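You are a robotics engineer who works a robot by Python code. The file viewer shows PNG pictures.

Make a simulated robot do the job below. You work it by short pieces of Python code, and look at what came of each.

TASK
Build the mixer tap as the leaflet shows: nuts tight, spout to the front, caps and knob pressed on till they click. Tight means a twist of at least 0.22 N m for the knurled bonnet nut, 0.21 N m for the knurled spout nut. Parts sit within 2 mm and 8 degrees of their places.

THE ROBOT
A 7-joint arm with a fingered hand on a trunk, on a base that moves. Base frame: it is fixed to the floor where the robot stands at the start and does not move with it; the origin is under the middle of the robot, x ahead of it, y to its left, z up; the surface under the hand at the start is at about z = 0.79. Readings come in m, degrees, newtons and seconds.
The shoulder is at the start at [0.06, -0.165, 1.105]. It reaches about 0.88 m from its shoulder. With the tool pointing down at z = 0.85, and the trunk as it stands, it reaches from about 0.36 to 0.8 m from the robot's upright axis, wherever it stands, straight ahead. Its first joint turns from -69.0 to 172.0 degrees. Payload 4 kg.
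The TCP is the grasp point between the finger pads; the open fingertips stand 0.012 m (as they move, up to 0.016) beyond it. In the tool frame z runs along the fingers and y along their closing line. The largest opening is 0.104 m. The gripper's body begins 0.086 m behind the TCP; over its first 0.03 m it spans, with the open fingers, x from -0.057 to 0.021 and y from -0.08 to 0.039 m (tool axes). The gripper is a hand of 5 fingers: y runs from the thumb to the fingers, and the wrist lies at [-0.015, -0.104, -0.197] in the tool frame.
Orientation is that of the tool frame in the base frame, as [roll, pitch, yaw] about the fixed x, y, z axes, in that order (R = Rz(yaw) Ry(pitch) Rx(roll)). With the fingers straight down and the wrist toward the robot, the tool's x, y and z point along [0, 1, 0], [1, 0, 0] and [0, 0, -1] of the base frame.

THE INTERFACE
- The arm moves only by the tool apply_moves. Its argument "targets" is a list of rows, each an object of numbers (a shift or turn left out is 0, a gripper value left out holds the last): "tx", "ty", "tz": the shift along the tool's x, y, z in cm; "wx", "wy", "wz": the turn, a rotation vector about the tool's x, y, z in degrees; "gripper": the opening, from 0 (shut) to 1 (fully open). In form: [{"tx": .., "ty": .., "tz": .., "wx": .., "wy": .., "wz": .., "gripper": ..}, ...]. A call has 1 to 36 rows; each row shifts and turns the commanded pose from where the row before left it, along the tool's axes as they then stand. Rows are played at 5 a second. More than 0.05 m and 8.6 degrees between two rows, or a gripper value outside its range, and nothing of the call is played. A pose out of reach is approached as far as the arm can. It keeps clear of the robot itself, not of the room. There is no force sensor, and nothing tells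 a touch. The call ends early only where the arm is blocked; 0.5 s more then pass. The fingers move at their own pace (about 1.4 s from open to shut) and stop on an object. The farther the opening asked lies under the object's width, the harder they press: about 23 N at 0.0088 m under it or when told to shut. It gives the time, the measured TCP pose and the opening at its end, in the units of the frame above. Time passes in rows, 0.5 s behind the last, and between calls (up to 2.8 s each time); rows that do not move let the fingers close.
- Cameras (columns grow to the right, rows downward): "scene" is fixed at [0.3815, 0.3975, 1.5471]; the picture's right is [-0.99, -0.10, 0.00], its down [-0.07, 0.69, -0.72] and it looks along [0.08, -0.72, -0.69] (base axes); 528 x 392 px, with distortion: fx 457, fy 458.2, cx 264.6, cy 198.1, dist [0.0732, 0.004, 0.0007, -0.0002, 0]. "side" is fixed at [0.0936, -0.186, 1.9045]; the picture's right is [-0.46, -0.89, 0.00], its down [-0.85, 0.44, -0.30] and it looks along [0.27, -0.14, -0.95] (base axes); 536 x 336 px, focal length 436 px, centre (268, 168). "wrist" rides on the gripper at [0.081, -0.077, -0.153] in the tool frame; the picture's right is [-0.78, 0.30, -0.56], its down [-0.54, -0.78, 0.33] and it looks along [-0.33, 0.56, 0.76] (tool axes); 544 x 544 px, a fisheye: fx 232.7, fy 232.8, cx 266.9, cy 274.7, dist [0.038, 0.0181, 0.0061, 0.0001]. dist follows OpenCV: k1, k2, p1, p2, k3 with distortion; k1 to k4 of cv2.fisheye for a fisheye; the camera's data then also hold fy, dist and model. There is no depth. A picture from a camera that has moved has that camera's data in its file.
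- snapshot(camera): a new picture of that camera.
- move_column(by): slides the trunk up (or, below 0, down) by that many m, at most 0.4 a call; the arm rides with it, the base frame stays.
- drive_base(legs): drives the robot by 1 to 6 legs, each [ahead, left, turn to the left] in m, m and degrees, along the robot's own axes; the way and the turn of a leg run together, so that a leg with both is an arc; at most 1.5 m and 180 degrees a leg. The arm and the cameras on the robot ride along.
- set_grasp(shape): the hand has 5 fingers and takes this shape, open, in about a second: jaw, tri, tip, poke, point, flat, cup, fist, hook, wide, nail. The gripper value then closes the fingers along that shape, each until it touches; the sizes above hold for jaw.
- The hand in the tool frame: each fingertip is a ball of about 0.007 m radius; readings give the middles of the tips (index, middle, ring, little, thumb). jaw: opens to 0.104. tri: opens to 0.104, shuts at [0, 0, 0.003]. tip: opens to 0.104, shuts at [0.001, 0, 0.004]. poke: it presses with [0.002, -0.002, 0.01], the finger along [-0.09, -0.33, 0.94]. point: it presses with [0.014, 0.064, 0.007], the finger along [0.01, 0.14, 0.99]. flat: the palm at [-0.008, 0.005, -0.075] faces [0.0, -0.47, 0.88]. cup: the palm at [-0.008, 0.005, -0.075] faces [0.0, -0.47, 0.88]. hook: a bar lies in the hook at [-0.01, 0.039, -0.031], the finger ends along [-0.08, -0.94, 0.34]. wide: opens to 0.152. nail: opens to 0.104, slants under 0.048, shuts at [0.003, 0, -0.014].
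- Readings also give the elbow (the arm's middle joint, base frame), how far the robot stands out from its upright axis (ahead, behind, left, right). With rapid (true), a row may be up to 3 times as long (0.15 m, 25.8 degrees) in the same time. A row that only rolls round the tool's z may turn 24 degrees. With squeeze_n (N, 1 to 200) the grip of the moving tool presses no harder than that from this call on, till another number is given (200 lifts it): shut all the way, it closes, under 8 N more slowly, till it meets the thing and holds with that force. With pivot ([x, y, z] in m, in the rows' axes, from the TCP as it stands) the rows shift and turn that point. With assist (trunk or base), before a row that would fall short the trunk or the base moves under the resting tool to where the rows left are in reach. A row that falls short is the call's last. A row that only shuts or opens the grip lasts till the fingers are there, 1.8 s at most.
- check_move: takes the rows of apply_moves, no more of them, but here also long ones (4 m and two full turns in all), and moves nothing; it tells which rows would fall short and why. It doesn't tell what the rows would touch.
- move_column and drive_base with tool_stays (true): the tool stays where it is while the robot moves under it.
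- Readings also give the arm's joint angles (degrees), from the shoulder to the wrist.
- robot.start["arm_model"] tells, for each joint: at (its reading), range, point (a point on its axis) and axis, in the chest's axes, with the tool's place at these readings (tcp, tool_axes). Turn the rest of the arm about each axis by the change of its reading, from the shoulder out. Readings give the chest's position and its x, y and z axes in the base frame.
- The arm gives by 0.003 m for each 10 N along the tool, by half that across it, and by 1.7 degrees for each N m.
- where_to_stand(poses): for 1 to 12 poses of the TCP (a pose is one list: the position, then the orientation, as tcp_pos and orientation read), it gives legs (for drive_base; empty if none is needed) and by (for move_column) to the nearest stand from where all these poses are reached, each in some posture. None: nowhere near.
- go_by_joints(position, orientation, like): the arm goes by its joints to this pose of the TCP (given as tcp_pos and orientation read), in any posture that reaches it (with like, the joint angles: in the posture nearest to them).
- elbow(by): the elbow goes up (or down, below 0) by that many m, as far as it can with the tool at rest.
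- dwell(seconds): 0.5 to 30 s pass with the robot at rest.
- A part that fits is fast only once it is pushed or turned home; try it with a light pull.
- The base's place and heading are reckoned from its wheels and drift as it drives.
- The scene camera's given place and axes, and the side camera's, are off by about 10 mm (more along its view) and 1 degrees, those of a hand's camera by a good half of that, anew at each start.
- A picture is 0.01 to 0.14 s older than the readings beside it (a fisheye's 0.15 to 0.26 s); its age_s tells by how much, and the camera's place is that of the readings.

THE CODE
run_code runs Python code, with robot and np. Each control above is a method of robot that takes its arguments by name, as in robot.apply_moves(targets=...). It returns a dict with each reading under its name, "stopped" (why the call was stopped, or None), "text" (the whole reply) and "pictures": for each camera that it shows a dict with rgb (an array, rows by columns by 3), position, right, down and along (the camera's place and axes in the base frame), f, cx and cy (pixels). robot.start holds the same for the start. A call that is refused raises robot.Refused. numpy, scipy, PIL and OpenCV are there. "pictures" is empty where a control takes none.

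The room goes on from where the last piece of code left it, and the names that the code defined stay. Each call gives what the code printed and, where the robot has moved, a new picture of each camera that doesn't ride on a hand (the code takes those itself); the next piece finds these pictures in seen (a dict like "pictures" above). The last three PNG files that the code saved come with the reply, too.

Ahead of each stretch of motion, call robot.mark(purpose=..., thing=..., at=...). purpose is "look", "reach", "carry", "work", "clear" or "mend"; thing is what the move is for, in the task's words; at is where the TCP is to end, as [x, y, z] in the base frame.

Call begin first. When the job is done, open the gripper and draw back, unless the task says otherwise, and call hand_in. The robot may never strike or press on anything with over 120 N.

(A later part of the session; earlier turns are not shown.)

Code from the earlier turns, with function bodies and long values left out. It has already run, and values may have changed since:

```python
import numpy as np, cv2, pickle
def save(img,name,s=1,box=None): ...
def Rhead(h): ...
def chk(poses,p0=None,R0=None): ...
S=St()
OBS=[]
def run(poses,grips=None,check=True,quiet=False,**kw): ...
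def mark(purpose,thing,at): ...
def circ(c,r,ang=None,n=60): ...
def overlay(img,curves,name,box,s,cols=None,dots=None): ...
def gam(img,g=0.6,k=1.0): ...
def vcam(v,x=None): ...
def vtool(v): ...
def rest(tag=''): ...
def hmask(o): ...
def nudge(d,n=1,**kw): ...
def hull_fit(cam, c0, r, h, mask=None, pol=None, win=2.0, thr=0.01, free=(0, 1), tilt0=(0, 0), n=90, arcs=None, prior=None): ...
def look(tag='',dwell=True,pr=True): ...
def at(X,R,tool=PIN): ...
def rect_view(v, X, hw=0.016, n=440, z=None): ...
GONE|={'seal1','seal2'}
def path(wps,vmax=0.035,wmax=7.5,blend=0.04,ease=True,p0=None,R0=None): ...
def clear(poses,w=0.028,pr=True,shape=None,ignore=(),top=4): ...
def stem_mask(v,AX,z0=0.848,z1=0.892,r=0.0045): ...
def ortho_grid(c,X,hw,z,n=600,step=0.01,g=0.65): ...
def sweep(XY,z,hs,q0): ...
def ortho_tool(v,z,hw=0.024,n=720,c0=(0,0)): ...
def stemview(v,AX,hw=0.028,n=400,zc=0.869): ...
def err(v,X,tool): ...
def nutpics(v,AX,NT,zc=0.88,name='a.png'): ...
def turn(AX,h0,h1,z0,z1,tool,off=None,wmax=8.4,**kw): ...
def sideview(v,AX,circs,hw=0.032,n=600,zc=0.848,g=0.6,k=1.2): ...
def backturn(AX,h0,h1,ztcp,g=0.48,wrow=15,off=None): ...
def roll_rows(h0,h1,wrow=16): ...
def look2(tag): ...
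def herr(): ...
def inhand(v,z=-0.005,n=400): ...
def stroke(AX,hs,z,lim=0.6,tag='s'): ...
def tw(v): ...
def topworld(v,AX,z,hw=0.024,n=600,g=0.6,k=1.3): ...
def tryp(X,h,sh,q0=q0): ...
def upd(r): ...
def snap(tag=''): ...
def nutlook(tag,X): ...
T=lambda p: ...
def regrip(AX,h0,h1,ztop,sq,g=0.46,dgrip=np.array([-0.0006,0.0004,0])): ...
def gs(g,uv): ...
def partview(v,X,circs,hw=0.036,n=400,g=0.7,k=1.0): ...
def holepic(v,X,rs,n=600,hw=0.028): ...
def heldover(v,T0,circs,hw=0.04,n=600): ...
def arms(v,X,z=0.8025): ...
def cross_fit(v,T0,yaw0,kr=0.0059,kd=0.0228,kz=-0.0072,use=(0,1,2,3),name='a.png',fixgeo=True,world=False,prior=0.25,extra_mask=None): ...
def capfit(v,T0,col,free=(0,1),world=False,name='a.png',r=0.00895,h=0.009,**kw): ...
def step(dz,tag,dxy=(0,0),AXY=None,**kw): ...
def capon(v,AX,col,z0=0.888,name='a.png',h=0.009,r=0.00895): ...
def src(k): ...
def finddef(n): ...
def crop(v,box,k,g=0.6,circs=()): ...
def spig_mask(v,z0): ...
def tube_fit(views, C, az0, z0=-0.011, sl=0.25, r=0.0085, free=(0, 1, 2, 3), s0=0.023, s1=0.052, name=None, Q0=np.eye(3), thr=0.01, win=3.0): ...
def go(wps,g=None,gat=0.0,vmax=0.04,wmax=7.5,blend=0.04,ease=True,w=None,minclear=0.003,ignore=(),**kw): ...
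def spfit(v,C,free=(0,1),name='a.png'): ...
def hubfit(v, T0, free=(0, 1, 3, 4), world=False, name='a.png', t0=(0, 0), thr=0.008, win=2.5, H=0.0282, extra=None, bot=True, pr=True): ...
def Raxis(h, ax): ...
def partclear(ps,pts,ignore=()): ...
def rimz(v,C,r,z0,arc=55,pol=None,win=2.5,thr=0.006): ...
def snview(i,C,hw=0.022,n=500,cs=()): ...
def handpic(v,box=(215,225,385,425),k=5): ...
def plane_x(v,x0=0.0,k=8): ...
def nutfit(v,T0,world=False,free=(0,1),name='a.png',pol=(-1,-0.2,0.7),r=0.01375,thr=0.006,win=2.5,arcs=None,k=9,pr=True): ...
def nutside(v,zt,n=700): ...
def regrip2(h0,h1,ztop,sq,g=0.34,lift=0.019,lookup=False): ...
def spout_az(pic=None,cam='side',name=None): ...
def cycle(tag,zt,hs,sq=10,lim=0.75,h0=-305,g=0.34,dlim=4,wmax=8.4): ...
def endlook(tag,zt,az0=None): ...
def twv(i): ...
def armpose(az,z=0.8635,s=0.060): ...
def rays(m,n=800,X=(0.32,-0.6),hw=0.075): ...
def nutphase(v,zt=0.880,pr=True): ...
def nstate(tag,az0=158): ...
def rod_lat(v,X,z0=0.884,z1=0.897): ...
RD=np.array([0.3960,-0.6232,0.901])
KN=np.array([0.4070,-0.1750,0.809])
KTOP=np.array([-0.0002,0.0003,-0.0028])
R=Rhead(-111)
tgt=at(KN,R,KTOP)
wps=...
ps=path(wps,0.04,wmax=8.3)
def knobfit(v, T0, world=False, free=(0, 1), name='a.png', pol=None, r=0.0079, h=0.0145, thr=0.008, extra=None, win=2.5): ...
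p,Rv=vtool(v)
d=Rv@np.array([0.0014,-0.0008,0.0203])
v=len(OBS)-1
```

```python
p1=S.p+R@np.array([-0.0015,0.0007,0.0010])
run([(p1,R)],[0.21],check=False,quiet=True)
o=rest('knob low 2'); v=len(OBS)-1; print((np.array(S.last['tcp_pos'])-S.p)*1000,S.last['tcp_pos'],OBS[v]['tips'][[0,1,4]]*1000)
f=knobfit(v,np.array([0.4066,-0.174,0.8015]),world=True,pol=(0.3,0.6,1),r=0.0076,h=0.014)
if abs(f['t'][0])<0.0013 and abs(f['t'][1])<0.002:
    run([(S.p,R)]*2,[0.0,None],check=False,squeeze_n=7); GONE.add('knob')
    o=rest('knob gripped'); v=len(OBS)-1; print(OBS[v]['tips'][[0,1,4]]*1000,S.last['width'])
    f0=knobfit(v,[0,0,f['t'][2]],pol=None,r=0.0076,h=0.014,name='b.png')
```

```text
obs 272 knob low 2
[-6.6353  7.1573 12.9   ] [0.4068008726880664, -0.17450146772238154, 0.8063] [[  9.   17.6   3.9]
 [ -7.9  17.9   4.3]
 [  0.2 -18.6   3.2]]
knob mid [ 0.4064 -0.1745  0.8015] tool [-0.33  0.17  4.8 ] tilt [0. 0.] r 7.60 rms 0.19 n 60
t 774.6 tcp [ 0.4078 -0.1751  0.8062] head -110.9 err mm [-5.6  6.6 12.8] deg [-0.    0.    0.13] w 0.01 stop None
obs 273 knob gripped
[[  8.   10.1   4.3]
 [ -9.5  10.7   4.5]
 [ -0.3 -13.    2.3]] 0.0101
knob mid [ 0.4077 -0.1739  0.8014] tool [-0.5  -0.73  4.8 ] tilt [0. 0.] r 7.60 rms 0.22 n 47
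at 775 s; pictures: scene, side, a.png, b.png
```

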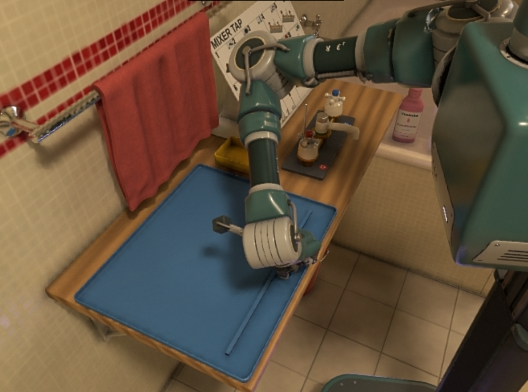

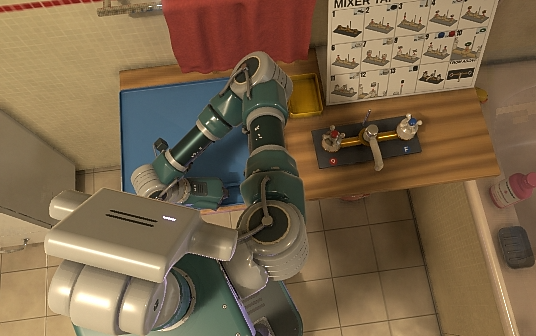

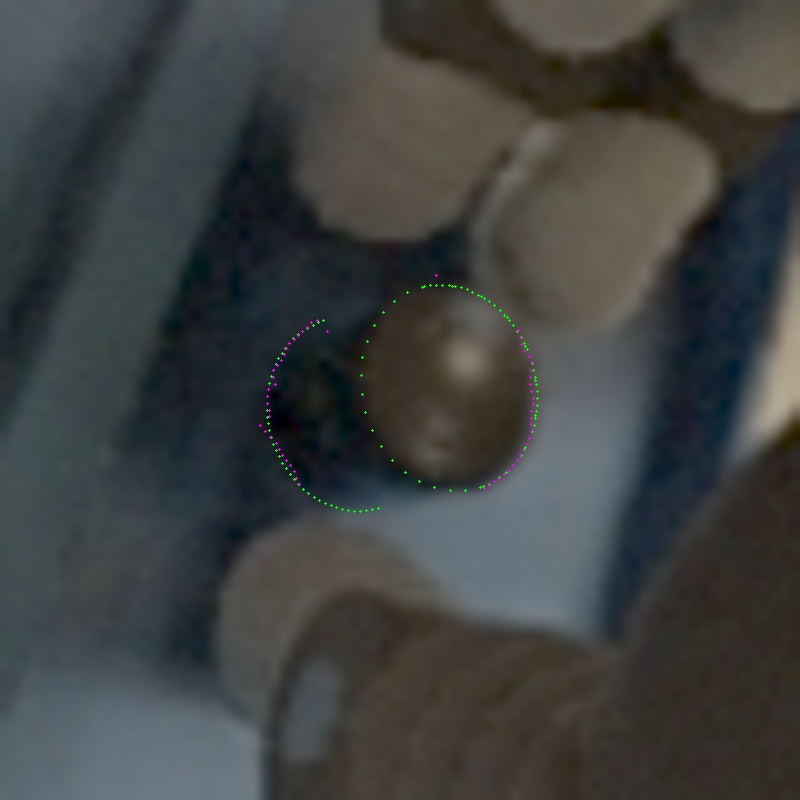

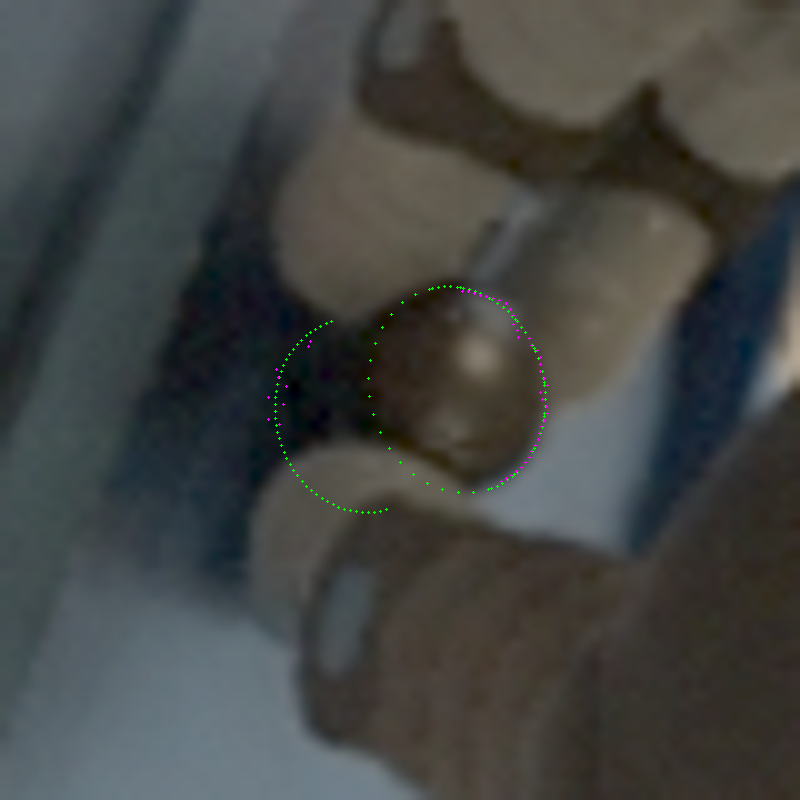

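```python
mark('carry','black knob',RD+[0,0,0.004])
nudge([0,0,22],3)
o=rest('knob lifted'); v=len(OBS)-1; print(OBS[v]['tips'][[0,1,4]]*1000,S.last['width'])
f=knobfit(v,f0['t'],pol=(0.3,0.6,1),r=0.0076,h=0.014)
g=knobfit(v,f['t'],pol=(0.3,0.6,1),r=0.0076,h=0.014,free=(0,1,3,4),name='b.png')
```

```text
t 776.1 tcp [ 0.4056 -0.1729  0.8267] head -110.8 err mm [-7.8  8.8 11.3] deg [-0.    0.    0.23] w 0.01 stop None
obs 274 knob lifted
[[  8.   10.1   4.3]
 [ -9.5  10.7   4.5]
 [ -0.3 -13.    2.3]] 0.01
knob mid [ 0.4052 -0.1737  0.8221] tool [-0.55  0.49  4.8 ] tilt [0. 0.] r 7.60 rms 0.41 n 48
knob mid [ 0.4055 -0.1732  0.8221] tool [-0.49 -0.08  4.8 ] tilt [-1.2  7.1] r 7.60 rms 0.11 n 42
at 777 s; pictures: scene, side, a.png, b.png
```

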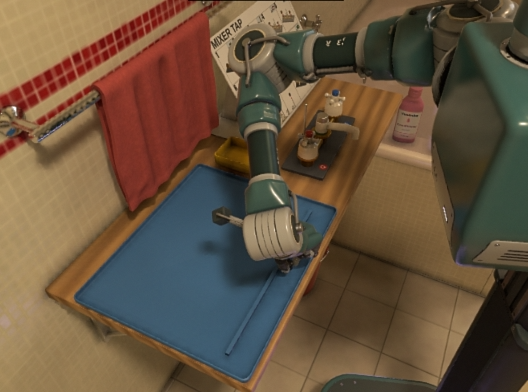

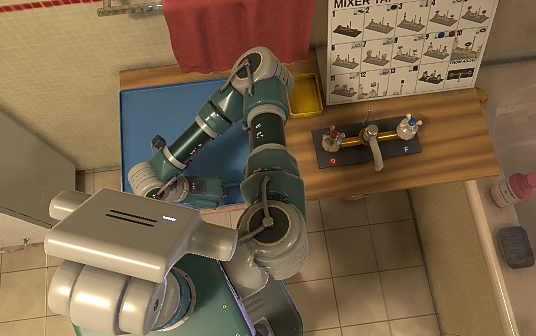

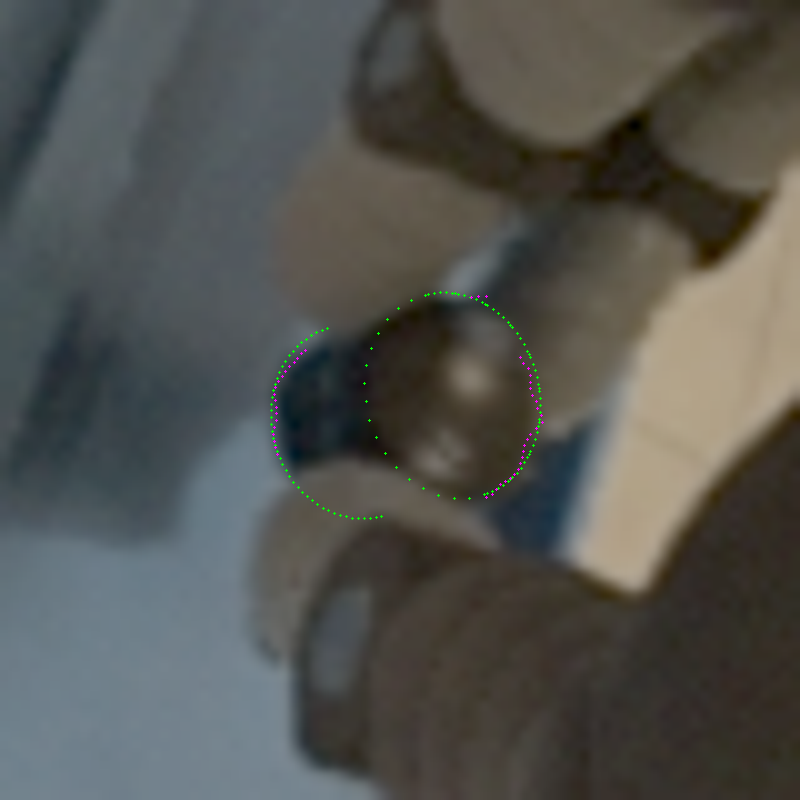

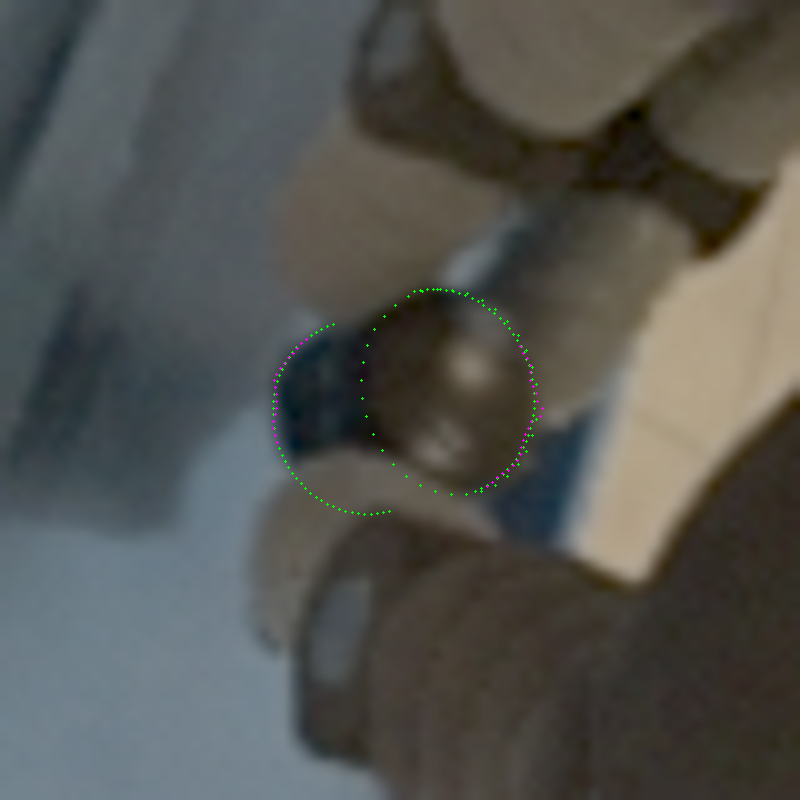

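```python
v=len(OBS)-1
f=knobfit(v,f0['t'],pol=(0.3,0.6,1),r=0.0076,h=0.014)
g=knobfit(v,f['t'],pol=(0.3,0.6,1),r=0.0076,h=0.014,free=(0,1,3,4),name='b.png')
save(gam(OBS[v]['rgb'] if 'rgb' in OBS[v] else vcam(v).rgb,0.6),'c.png')
KB=f['t']+[0,0,0.007]
for hh in (-80,-90,-100,-111):
    R=Rhead(hh); S.off=np.array([-0.005,0.007,0.0095])
    tgt=at(RD+[0,0,0.008],R,KB)
    wps=[(np.array([0.43,-0.30,0.895]),Rhead(-111)),(np.array([0.425,-0.5,0.925]),Rhead((hh-111)/2)),(tgt+[0.003,0.02,0.018],R),(tgt,R,0.012)]
    ps=path(wps,0.04); print(hh,len(ps),chk(ps,S.p,S.R),clear([(p+S.off,Q) for p,Q in ps],0.02,pr=False,top=5))
```

```text
knob mid [ 0.4052 -0.1737  0.8221] tool [-0.55  0.49  4.8 ] tilt [0. 0.] r 7.60 rms 0.41 n 48
knob mid [ 0.4055 -0.1732  0.8221] tool [-0.49 -0.08  4.8 ] tilt [-1.2  7.1] r 7.60 rms 0.11 n 42
-80 16 every row is in reach {'rod': (0.0145, 'tipT'), 'hotcap': (0.0329, 'tip1'), 'hotsp': (0.0377, 'tip1'), 'snut2': (0.0387, 'tipT'), 'hotcr': (0.0406, 'tip1')}
-90 16 every row is in reach {'rod': (0.0146, 'tipT'), 'hotcap': (0.0324, 'tip1'), 'hotsp': (0.0371, 'tip1'), 'snut2': (0.0405, 'tipT'), 'hotcr': (0.0406, 'tip1')}
-100 16 every row is in reach {'rod': (0.0146, 'tipT'), 'hotcap': (0.032, 'tip1'), 'hotsp': (0.0367, 'tip1'), 'snut2': (0.0403, 'tip1'), 'hotcr': (0.0407, 'tip1')}
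-111 16 every row is in reach {'rod': (0.0146, 'tipT'), 'hotcap': (0.0316, 'tip1'), 'hotsp': (0.0362, 'tip1'), 'snut2': (0.0382, 'tip1'), 'hotcr': (0.0408, 'tip1')}
at 777 s; pictures: scene, side, a.png, b.png, c.png
```

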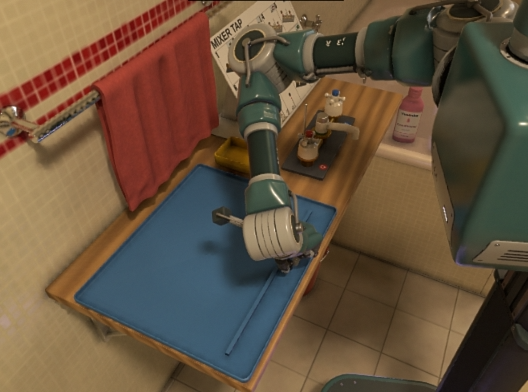

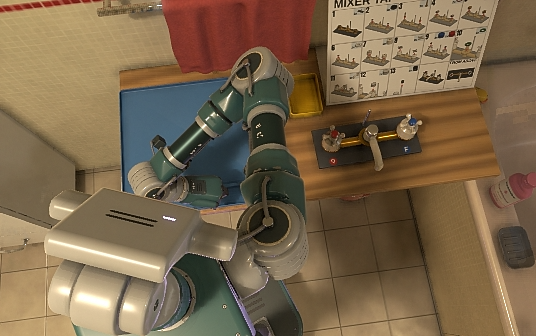

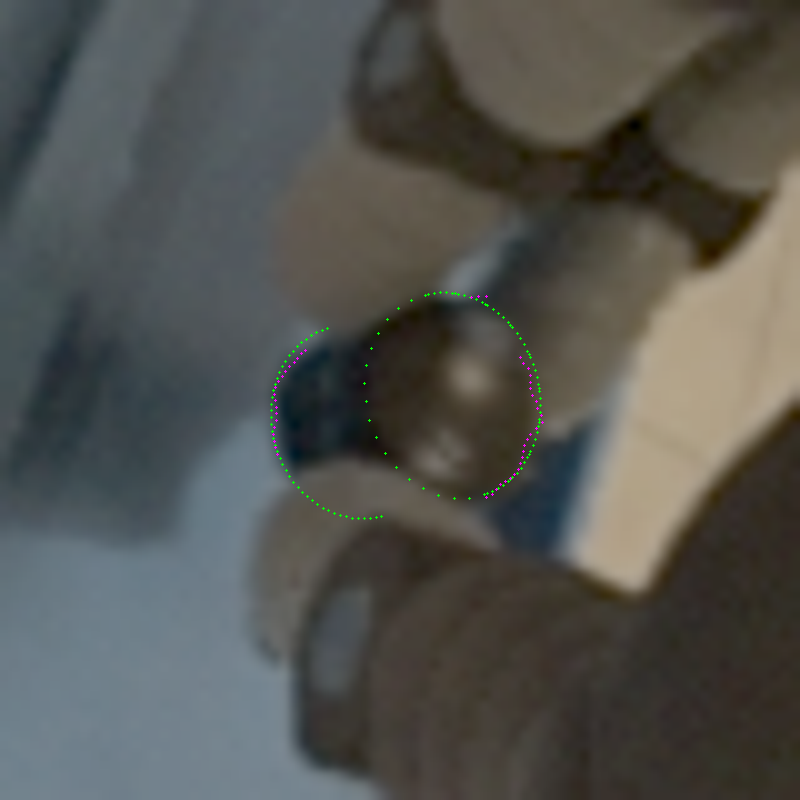

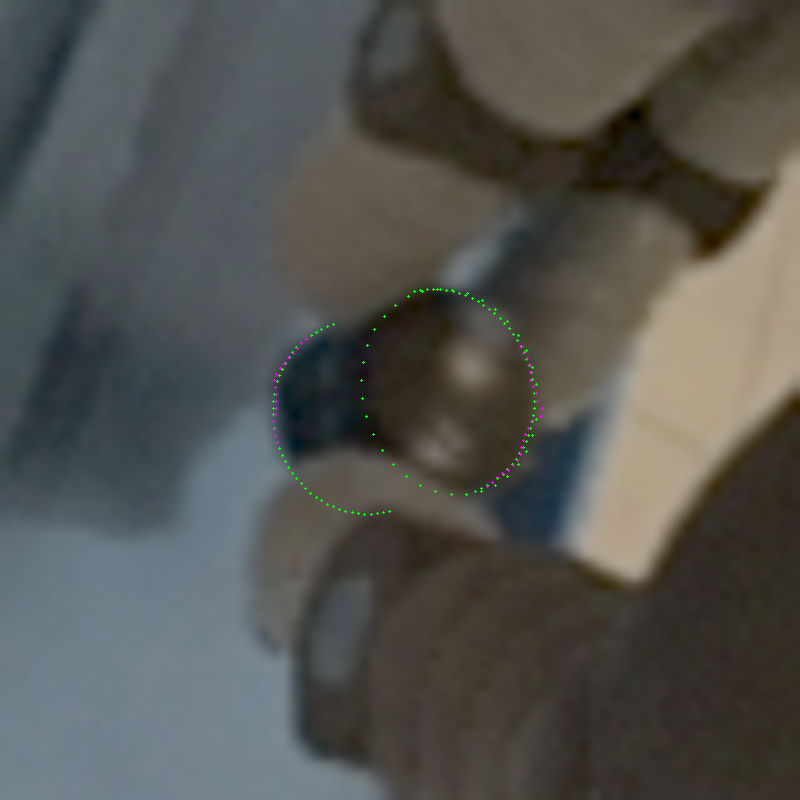

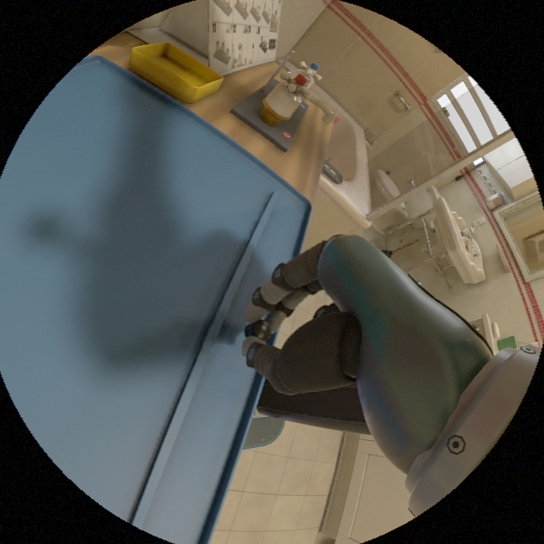

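```python
R=Rhead(-111); S.off=np.array([-0.005,0.007,0.0095]); S.offR=np.eye(3)
KB=np.array([-0.0005,0.0003,0.0118])
tgt=at(RD+[0,0,0.007],R,KB)
mark('carry','black knob',tgt+S.off-[0,0,0.015])
wps=[(np.array([0.43,-0.30,0.895]),R),(np.array([0.425,-0.5,0.925]),R),(tgt+[0.003,0.02,0.016],R,0.03),(tgt,R,0.012)]
go(wps,vmax=0.04,w=0.02,ignore=('rod',))
v=look('knob over rod'); print(OBS[v]['tips'][[0,1,4]]*1000,S.last['width'])
print(err(v,RD,KB))
f=knobfit(v,[-0.0005,0.0003,0.0048],pol=(1,0.6,0.3),r=0.0076,h=0.014)
save(sideview(v,RD,[(0.003,0.8985),(0.002,0.901),(0.003,0.885)],hw=0.025,n=700,zc=0.905,g=0.55,k=1.1),'b.png')
save(gam(vcam(v).rgb,0.7),'c.png')
```

```text
t 781.0 tcp [ 0.3972 -0.6213  0.9225] head -110.9 err mm [-4.4  8.8 12.2] deg [-0.    0.    0.13] w 0.0104 stop None
obs 275 knob over rod
view 275 n 72 med 0.05 true-read [-1.19 -1.13 -0.32] [-0.   -0.06 -0.01] true-cmd [-5.45  7.65 11.88] {}
[[  7.7  10.7   3. ]
 [ -9.5  10.7   4.5]
 [ -0.3 -13.    2.3]] 0.0104
[ 0.4387 -0.645  -9.3806]
knob mid [ 0.3953 -0.6221  0.9174] tool [-0.89  0.01  4.8 ] tilt [0. 0.] r 7.60 rms 0.16 n 46
at 782 s; pictures: scene, side, a.png, b.png, c.png
```

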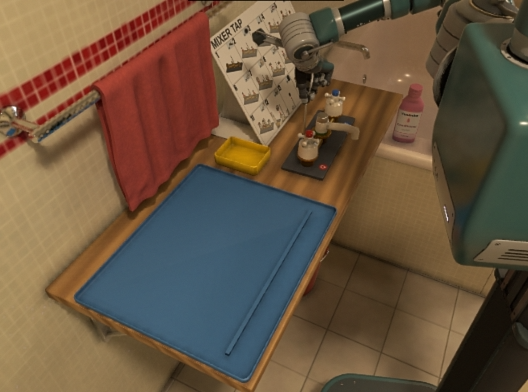

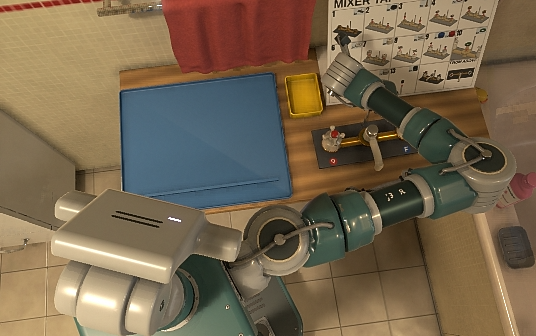

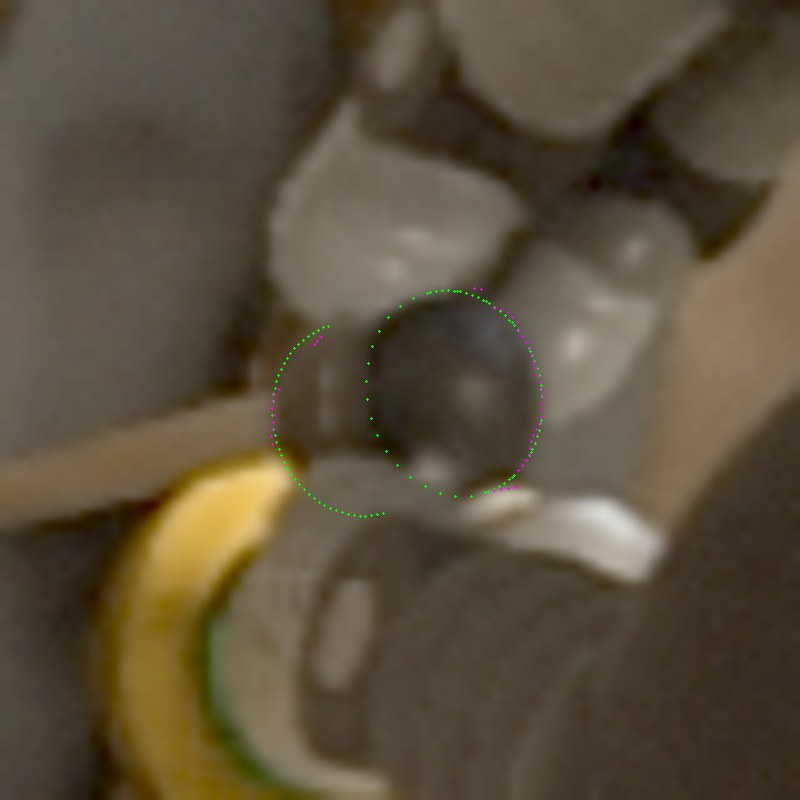

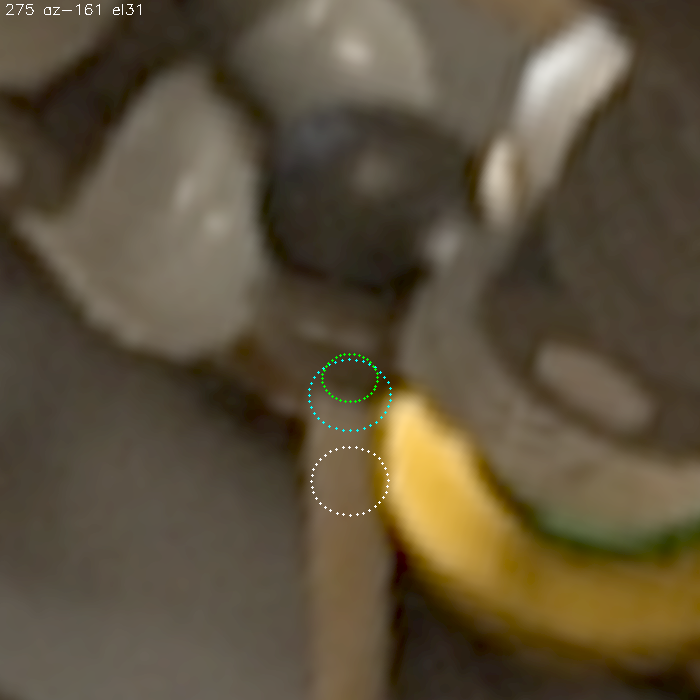

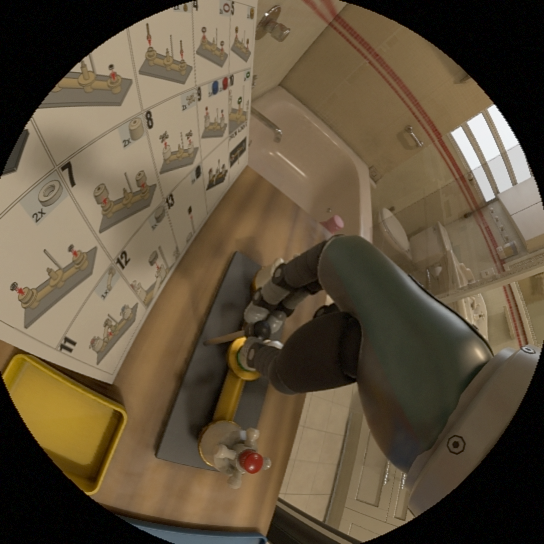

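```python
g=knobfit(v,f['t'],pol=None,r=0.0076,h=0.014,free=(0,1,3,4),name='a.png')
ims=[]
for vv in (272,273,274,275):
    p,Rv=vtool(vv); X=p+Rv@np.array([-0.0005,0.0003,0.0048])
    vc=rect_view(vv,X,0.016,480); im=vc.rgb.astype(float); im=np.clip((im-np.percentile(im,1))/(110-np.percentile(im,1)),0,1)**0.6*255; im=np.ascontiguousarray(im.astype(np.uint8))
    for z in (-0.007,0.007):
        for q_ in vc.proj(circ(X+[0,0,z],0.0076,n=36)): cv2.circle(im,tuple(np.round(q_).astype(int)),1,(0,255,0),-1)
    ims.append(im)
save(np.vstack([np.hstack(ims[:2]),np.hstack(ims[2:])]),'b.png')
print([OBS[i].get('tag') for i in range(268,276)])
# the knob as it stood on the mat, from low views
KN=np.array([0.4066,-0.174,0.8015]); out=[]
for i in range(len(OBS)-8):
    try:
        c=vcam(i)
    except Exception: continue
    d=KN-c.p; dist=np.linalg.norm(d); u=c.proj(KN[None])[0]
    if dist<0.26 and np.hypot(*(u-272))<240 and not hmask(OBS[i])[int(u[1]),int(u[0])]: out.append((round(dist,3),i,round(np.degrees(np.arcsin(-d[2]/dist)))))
print(sorted(out)[:30])
```

```text
knob mid [ 0.3953 -0.6224  0.9174] tool [-0.79  0.27  4.8 ] tilt [-2.6 -0.4] r 7.60 rms 0.14 n 58
['tighten -325', 'nut done', 'above knob', 'knob low', 'knob low 2', 'knob gripped', 'knob lifted', 'knob over rod']
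[(np.float64(0.14), 7, 66), (np.float64(0.141), 6, 66), (np.float64(0.143), 138, 72), (np.float64(0.145), 5, 68), (np.float64(0.149), 136, 68), (np.float64(0.155), 137, 74), (np.float64(0.161), 8, 69), (np.float64(0.167), 135, 69), (np.float64(0.184), 4, 75), (np.float64(0.185), 3, 76), (np.float64(0.192), 128, 45), (np.float64(0.203), 129, 48), (np.float64(0.207), 127, 49), (np.float64(0.229), 156, 41), (np.float64(0.231), 157, 41), (np.float64(0.242), 155, 44)]
at 782 s; pictures: a.png, b.png
```

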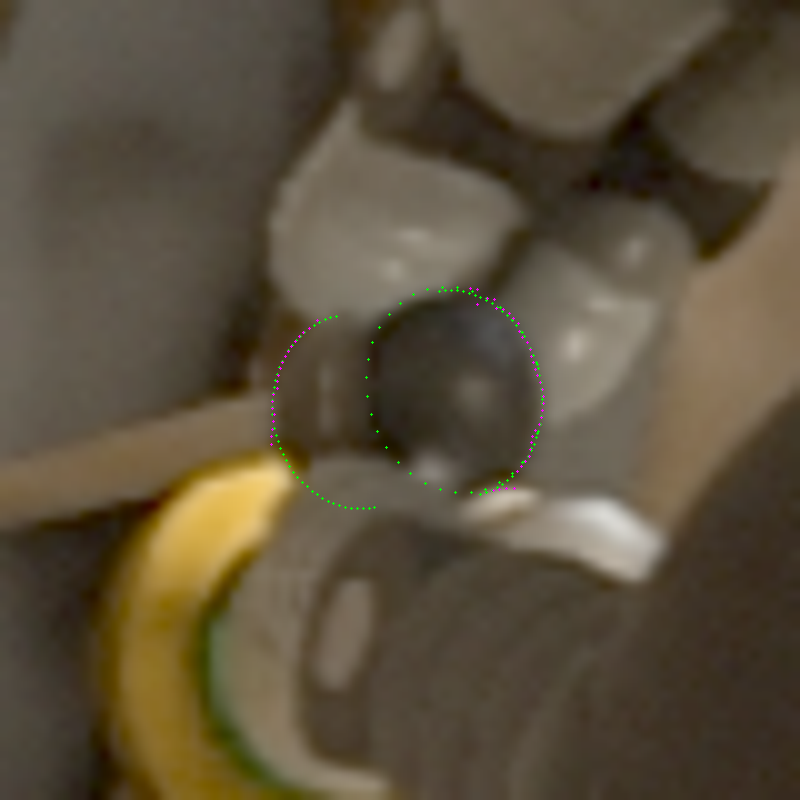

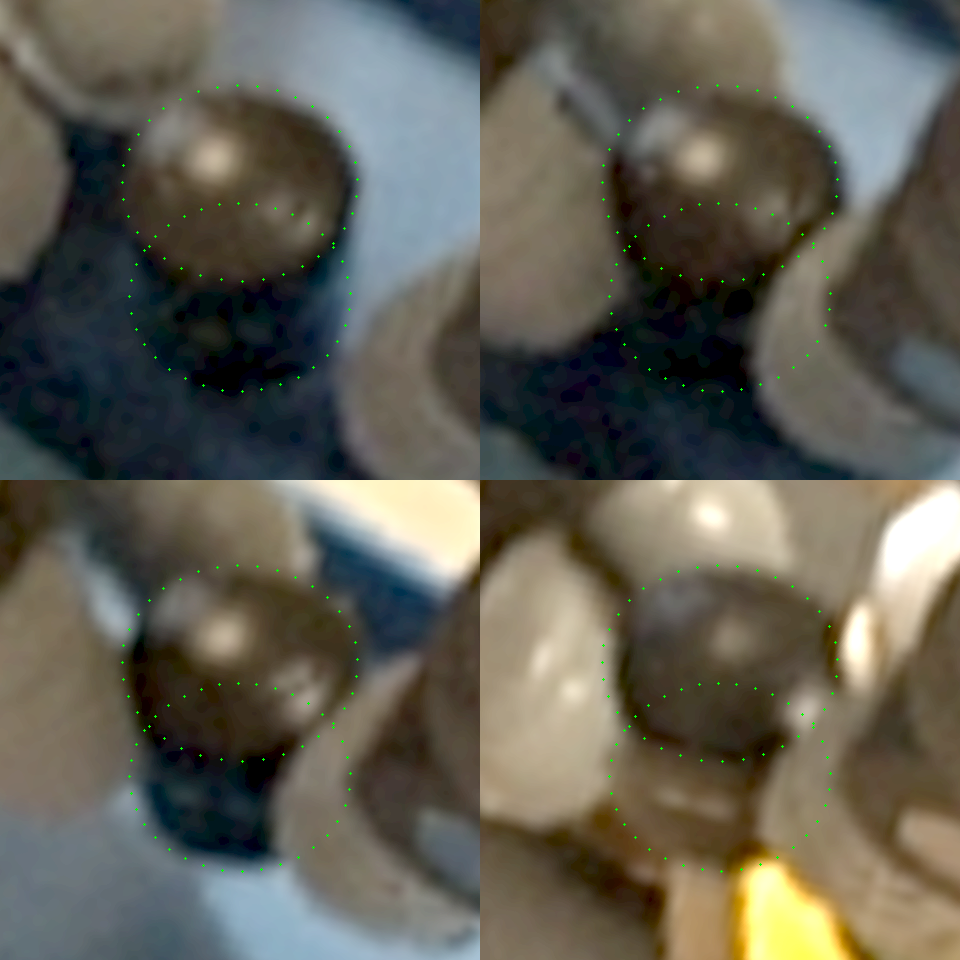

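```python
print(rod_lat(275,RD,0.880,0.892))
KB=np.array([-0.0006,0.0003,0.0118]); log=[]
e=err(275,RD,KB); print(e)
v=step(-8.0,'knob at tip',dxy=(e[0],e[1])); print(err(v,RD,KB))
def kview(v,name='b.png',zc=0.900):
    p,Rv=vtool(v); vc=rect_view(v,np.r_[RD[:2],zc],0.022,700); im=vc.rgb.astype(float); lo=np.percentile(im,1); im=np.clip((im-lo)/(150-lo),0,1)**0.6*255; im=np.ascontiguousarray(im.astype(np.uint8))
    X=p+Rv@KB
    for z in (0,0.014):
        for q_ in vc.proj(circ(X+[0,0,z],0.0076,n=36)): cv2.circle(im,tuple(np.round(q_).astype(int)),1,(0,255,0),-1)
    for z in (0.88,0.89,0.901):
        for q_ in vc.proj(circ(np.r_[RD[:2],z],0.003,n=18)): cv2.circle(im,tuple(np.round(q_).astype(int)),1,(0,255,255),-1)
    if name: save(im,name)
    return im
_=kview(v); print(rod_lat(v,RD,0.876,0.886))
```

```text
(array([-0.3328,  0.943 ]), np.float64(-0.05757825760711431), np.float64(3.096578596043595))
[ 0.5322 -0.6807 -9.3805]
obs 276 knob at tip
knob at tip cmd z 0.9023 true z 0.9143 give 12.02 xy [ 397.3 -623.4] [[7.7, 10.7, 3.0], [-9.5, 10.7, 4.5], [-0.3, -13.0, 2.3]] 0.0104
[-0.6871  0.2926 -1.5197]
None
at 783 s; pictures: scene, side, b.png
```

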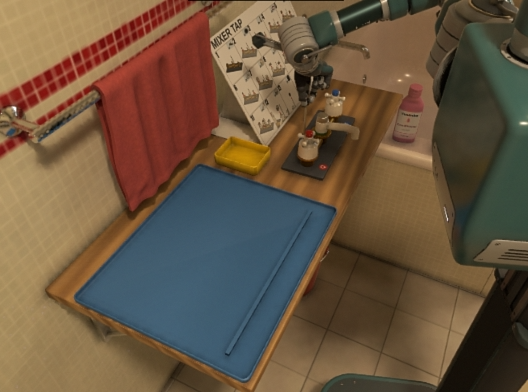

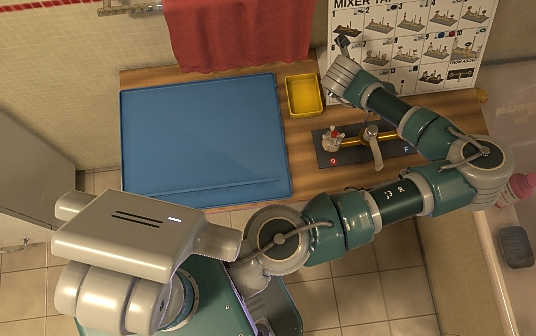

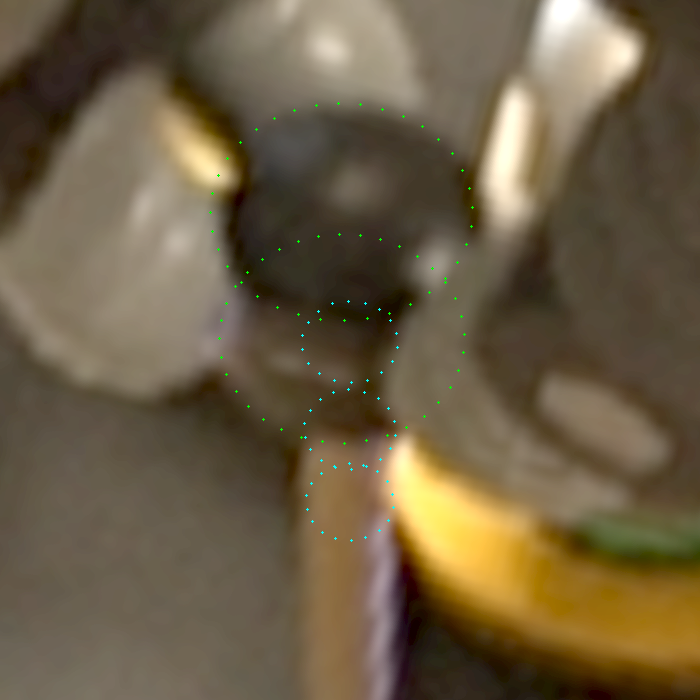

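```python
v=step(-6.0,'knob on 1',dxy=(-0.5,0.2)); print(err(v,RD,KB)); _=kview(v)
f=knobfit(v,[-0.0008,0.0003,0.0048],pol=None,r=0.0076,h=0.014,name='a.png')
```

```text
obs 277 knob on 1
knob on 1 cmd z 0.8963 true z 0.9082 give 11.89 xy [ 396.9 -623.2] [[7.7, 10.7, 3.0], [-9.5, 10.7, 4.5], [-0.3, -13.0, 2.3]] 0.0104
[-0.2746  0.1149  4.6059]
knob mid [ 0.3962 -0.6235  0.9034] tool [-0.59  0.45  4.8 ] tilt [0. 0.] r 7.60 rms 0.19 n 57
at 784 s; pictures: scene, side, b.png, a.png
```

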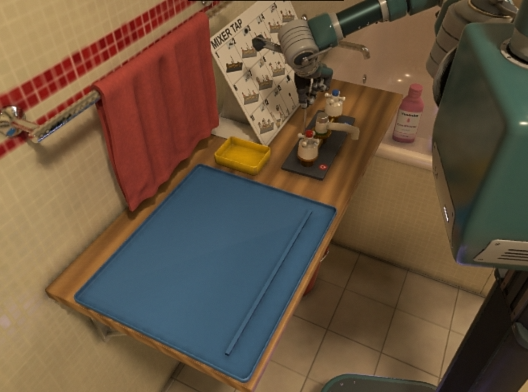

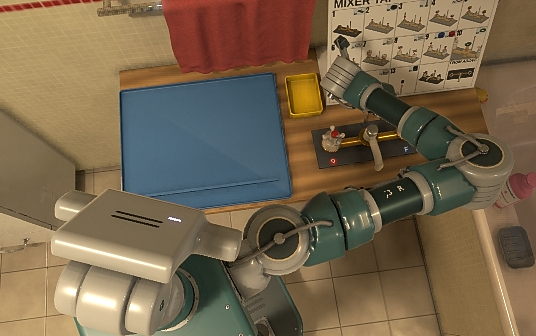

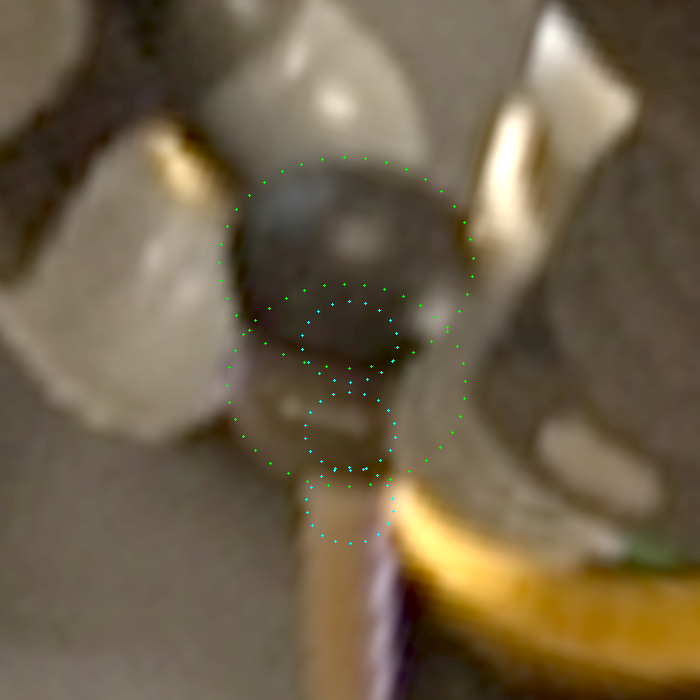

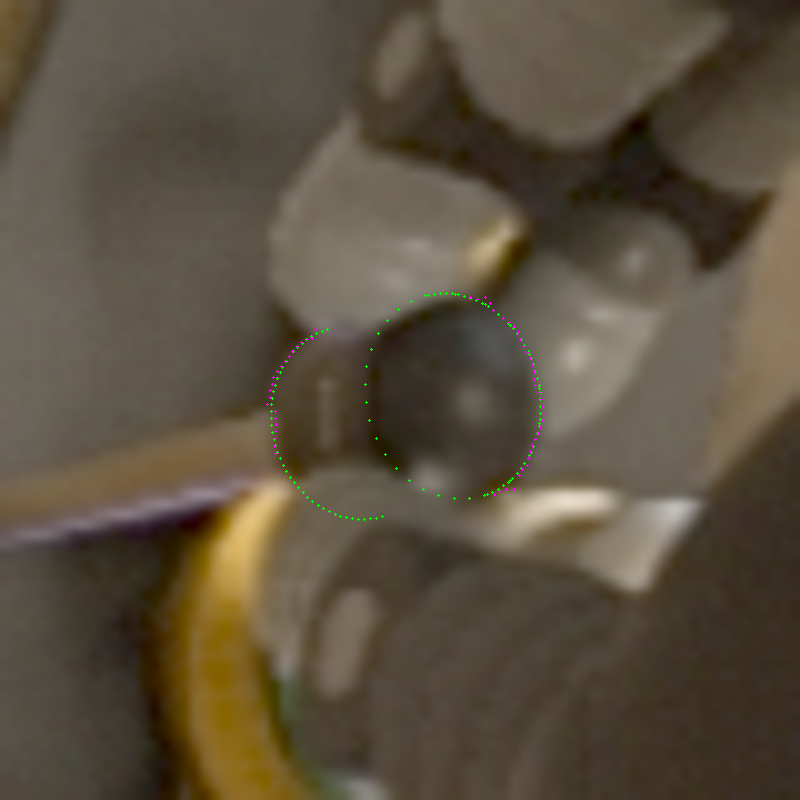

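```python
mark('work','black knob',np.r_[RD[:2],0.902])
v=step(-5.0,'knob on 2',dxy=(-0.2,0.1)); print(err(v,RD,KB)); _=kview(v)
f=knobfit(v,[-0.0006,0.0004,0.0048],pol=None,r=0.0076,h=0.014,name='a.png')
```

```text
obs 278 knob on 2
knob on 2 cmd z 0.8913 true z 0.9046 give 13.32 xy [ 396.9 -623.5] [[7.7, 10.7, 3.0], [-8.6, 9.8, 2.4], [-0.4, -13.3, 3.1]] 0.0105
[-0.2792  0.3824  8.1763]
knob mid [ 0.3957 -0.6236  0.8998] tool [-1.16  0.51  4.8 ] tilt [0. 0.] r 7.60 rms 0.19 n 60
at 785 s; pictures: scene, side, b.png, a.png
```

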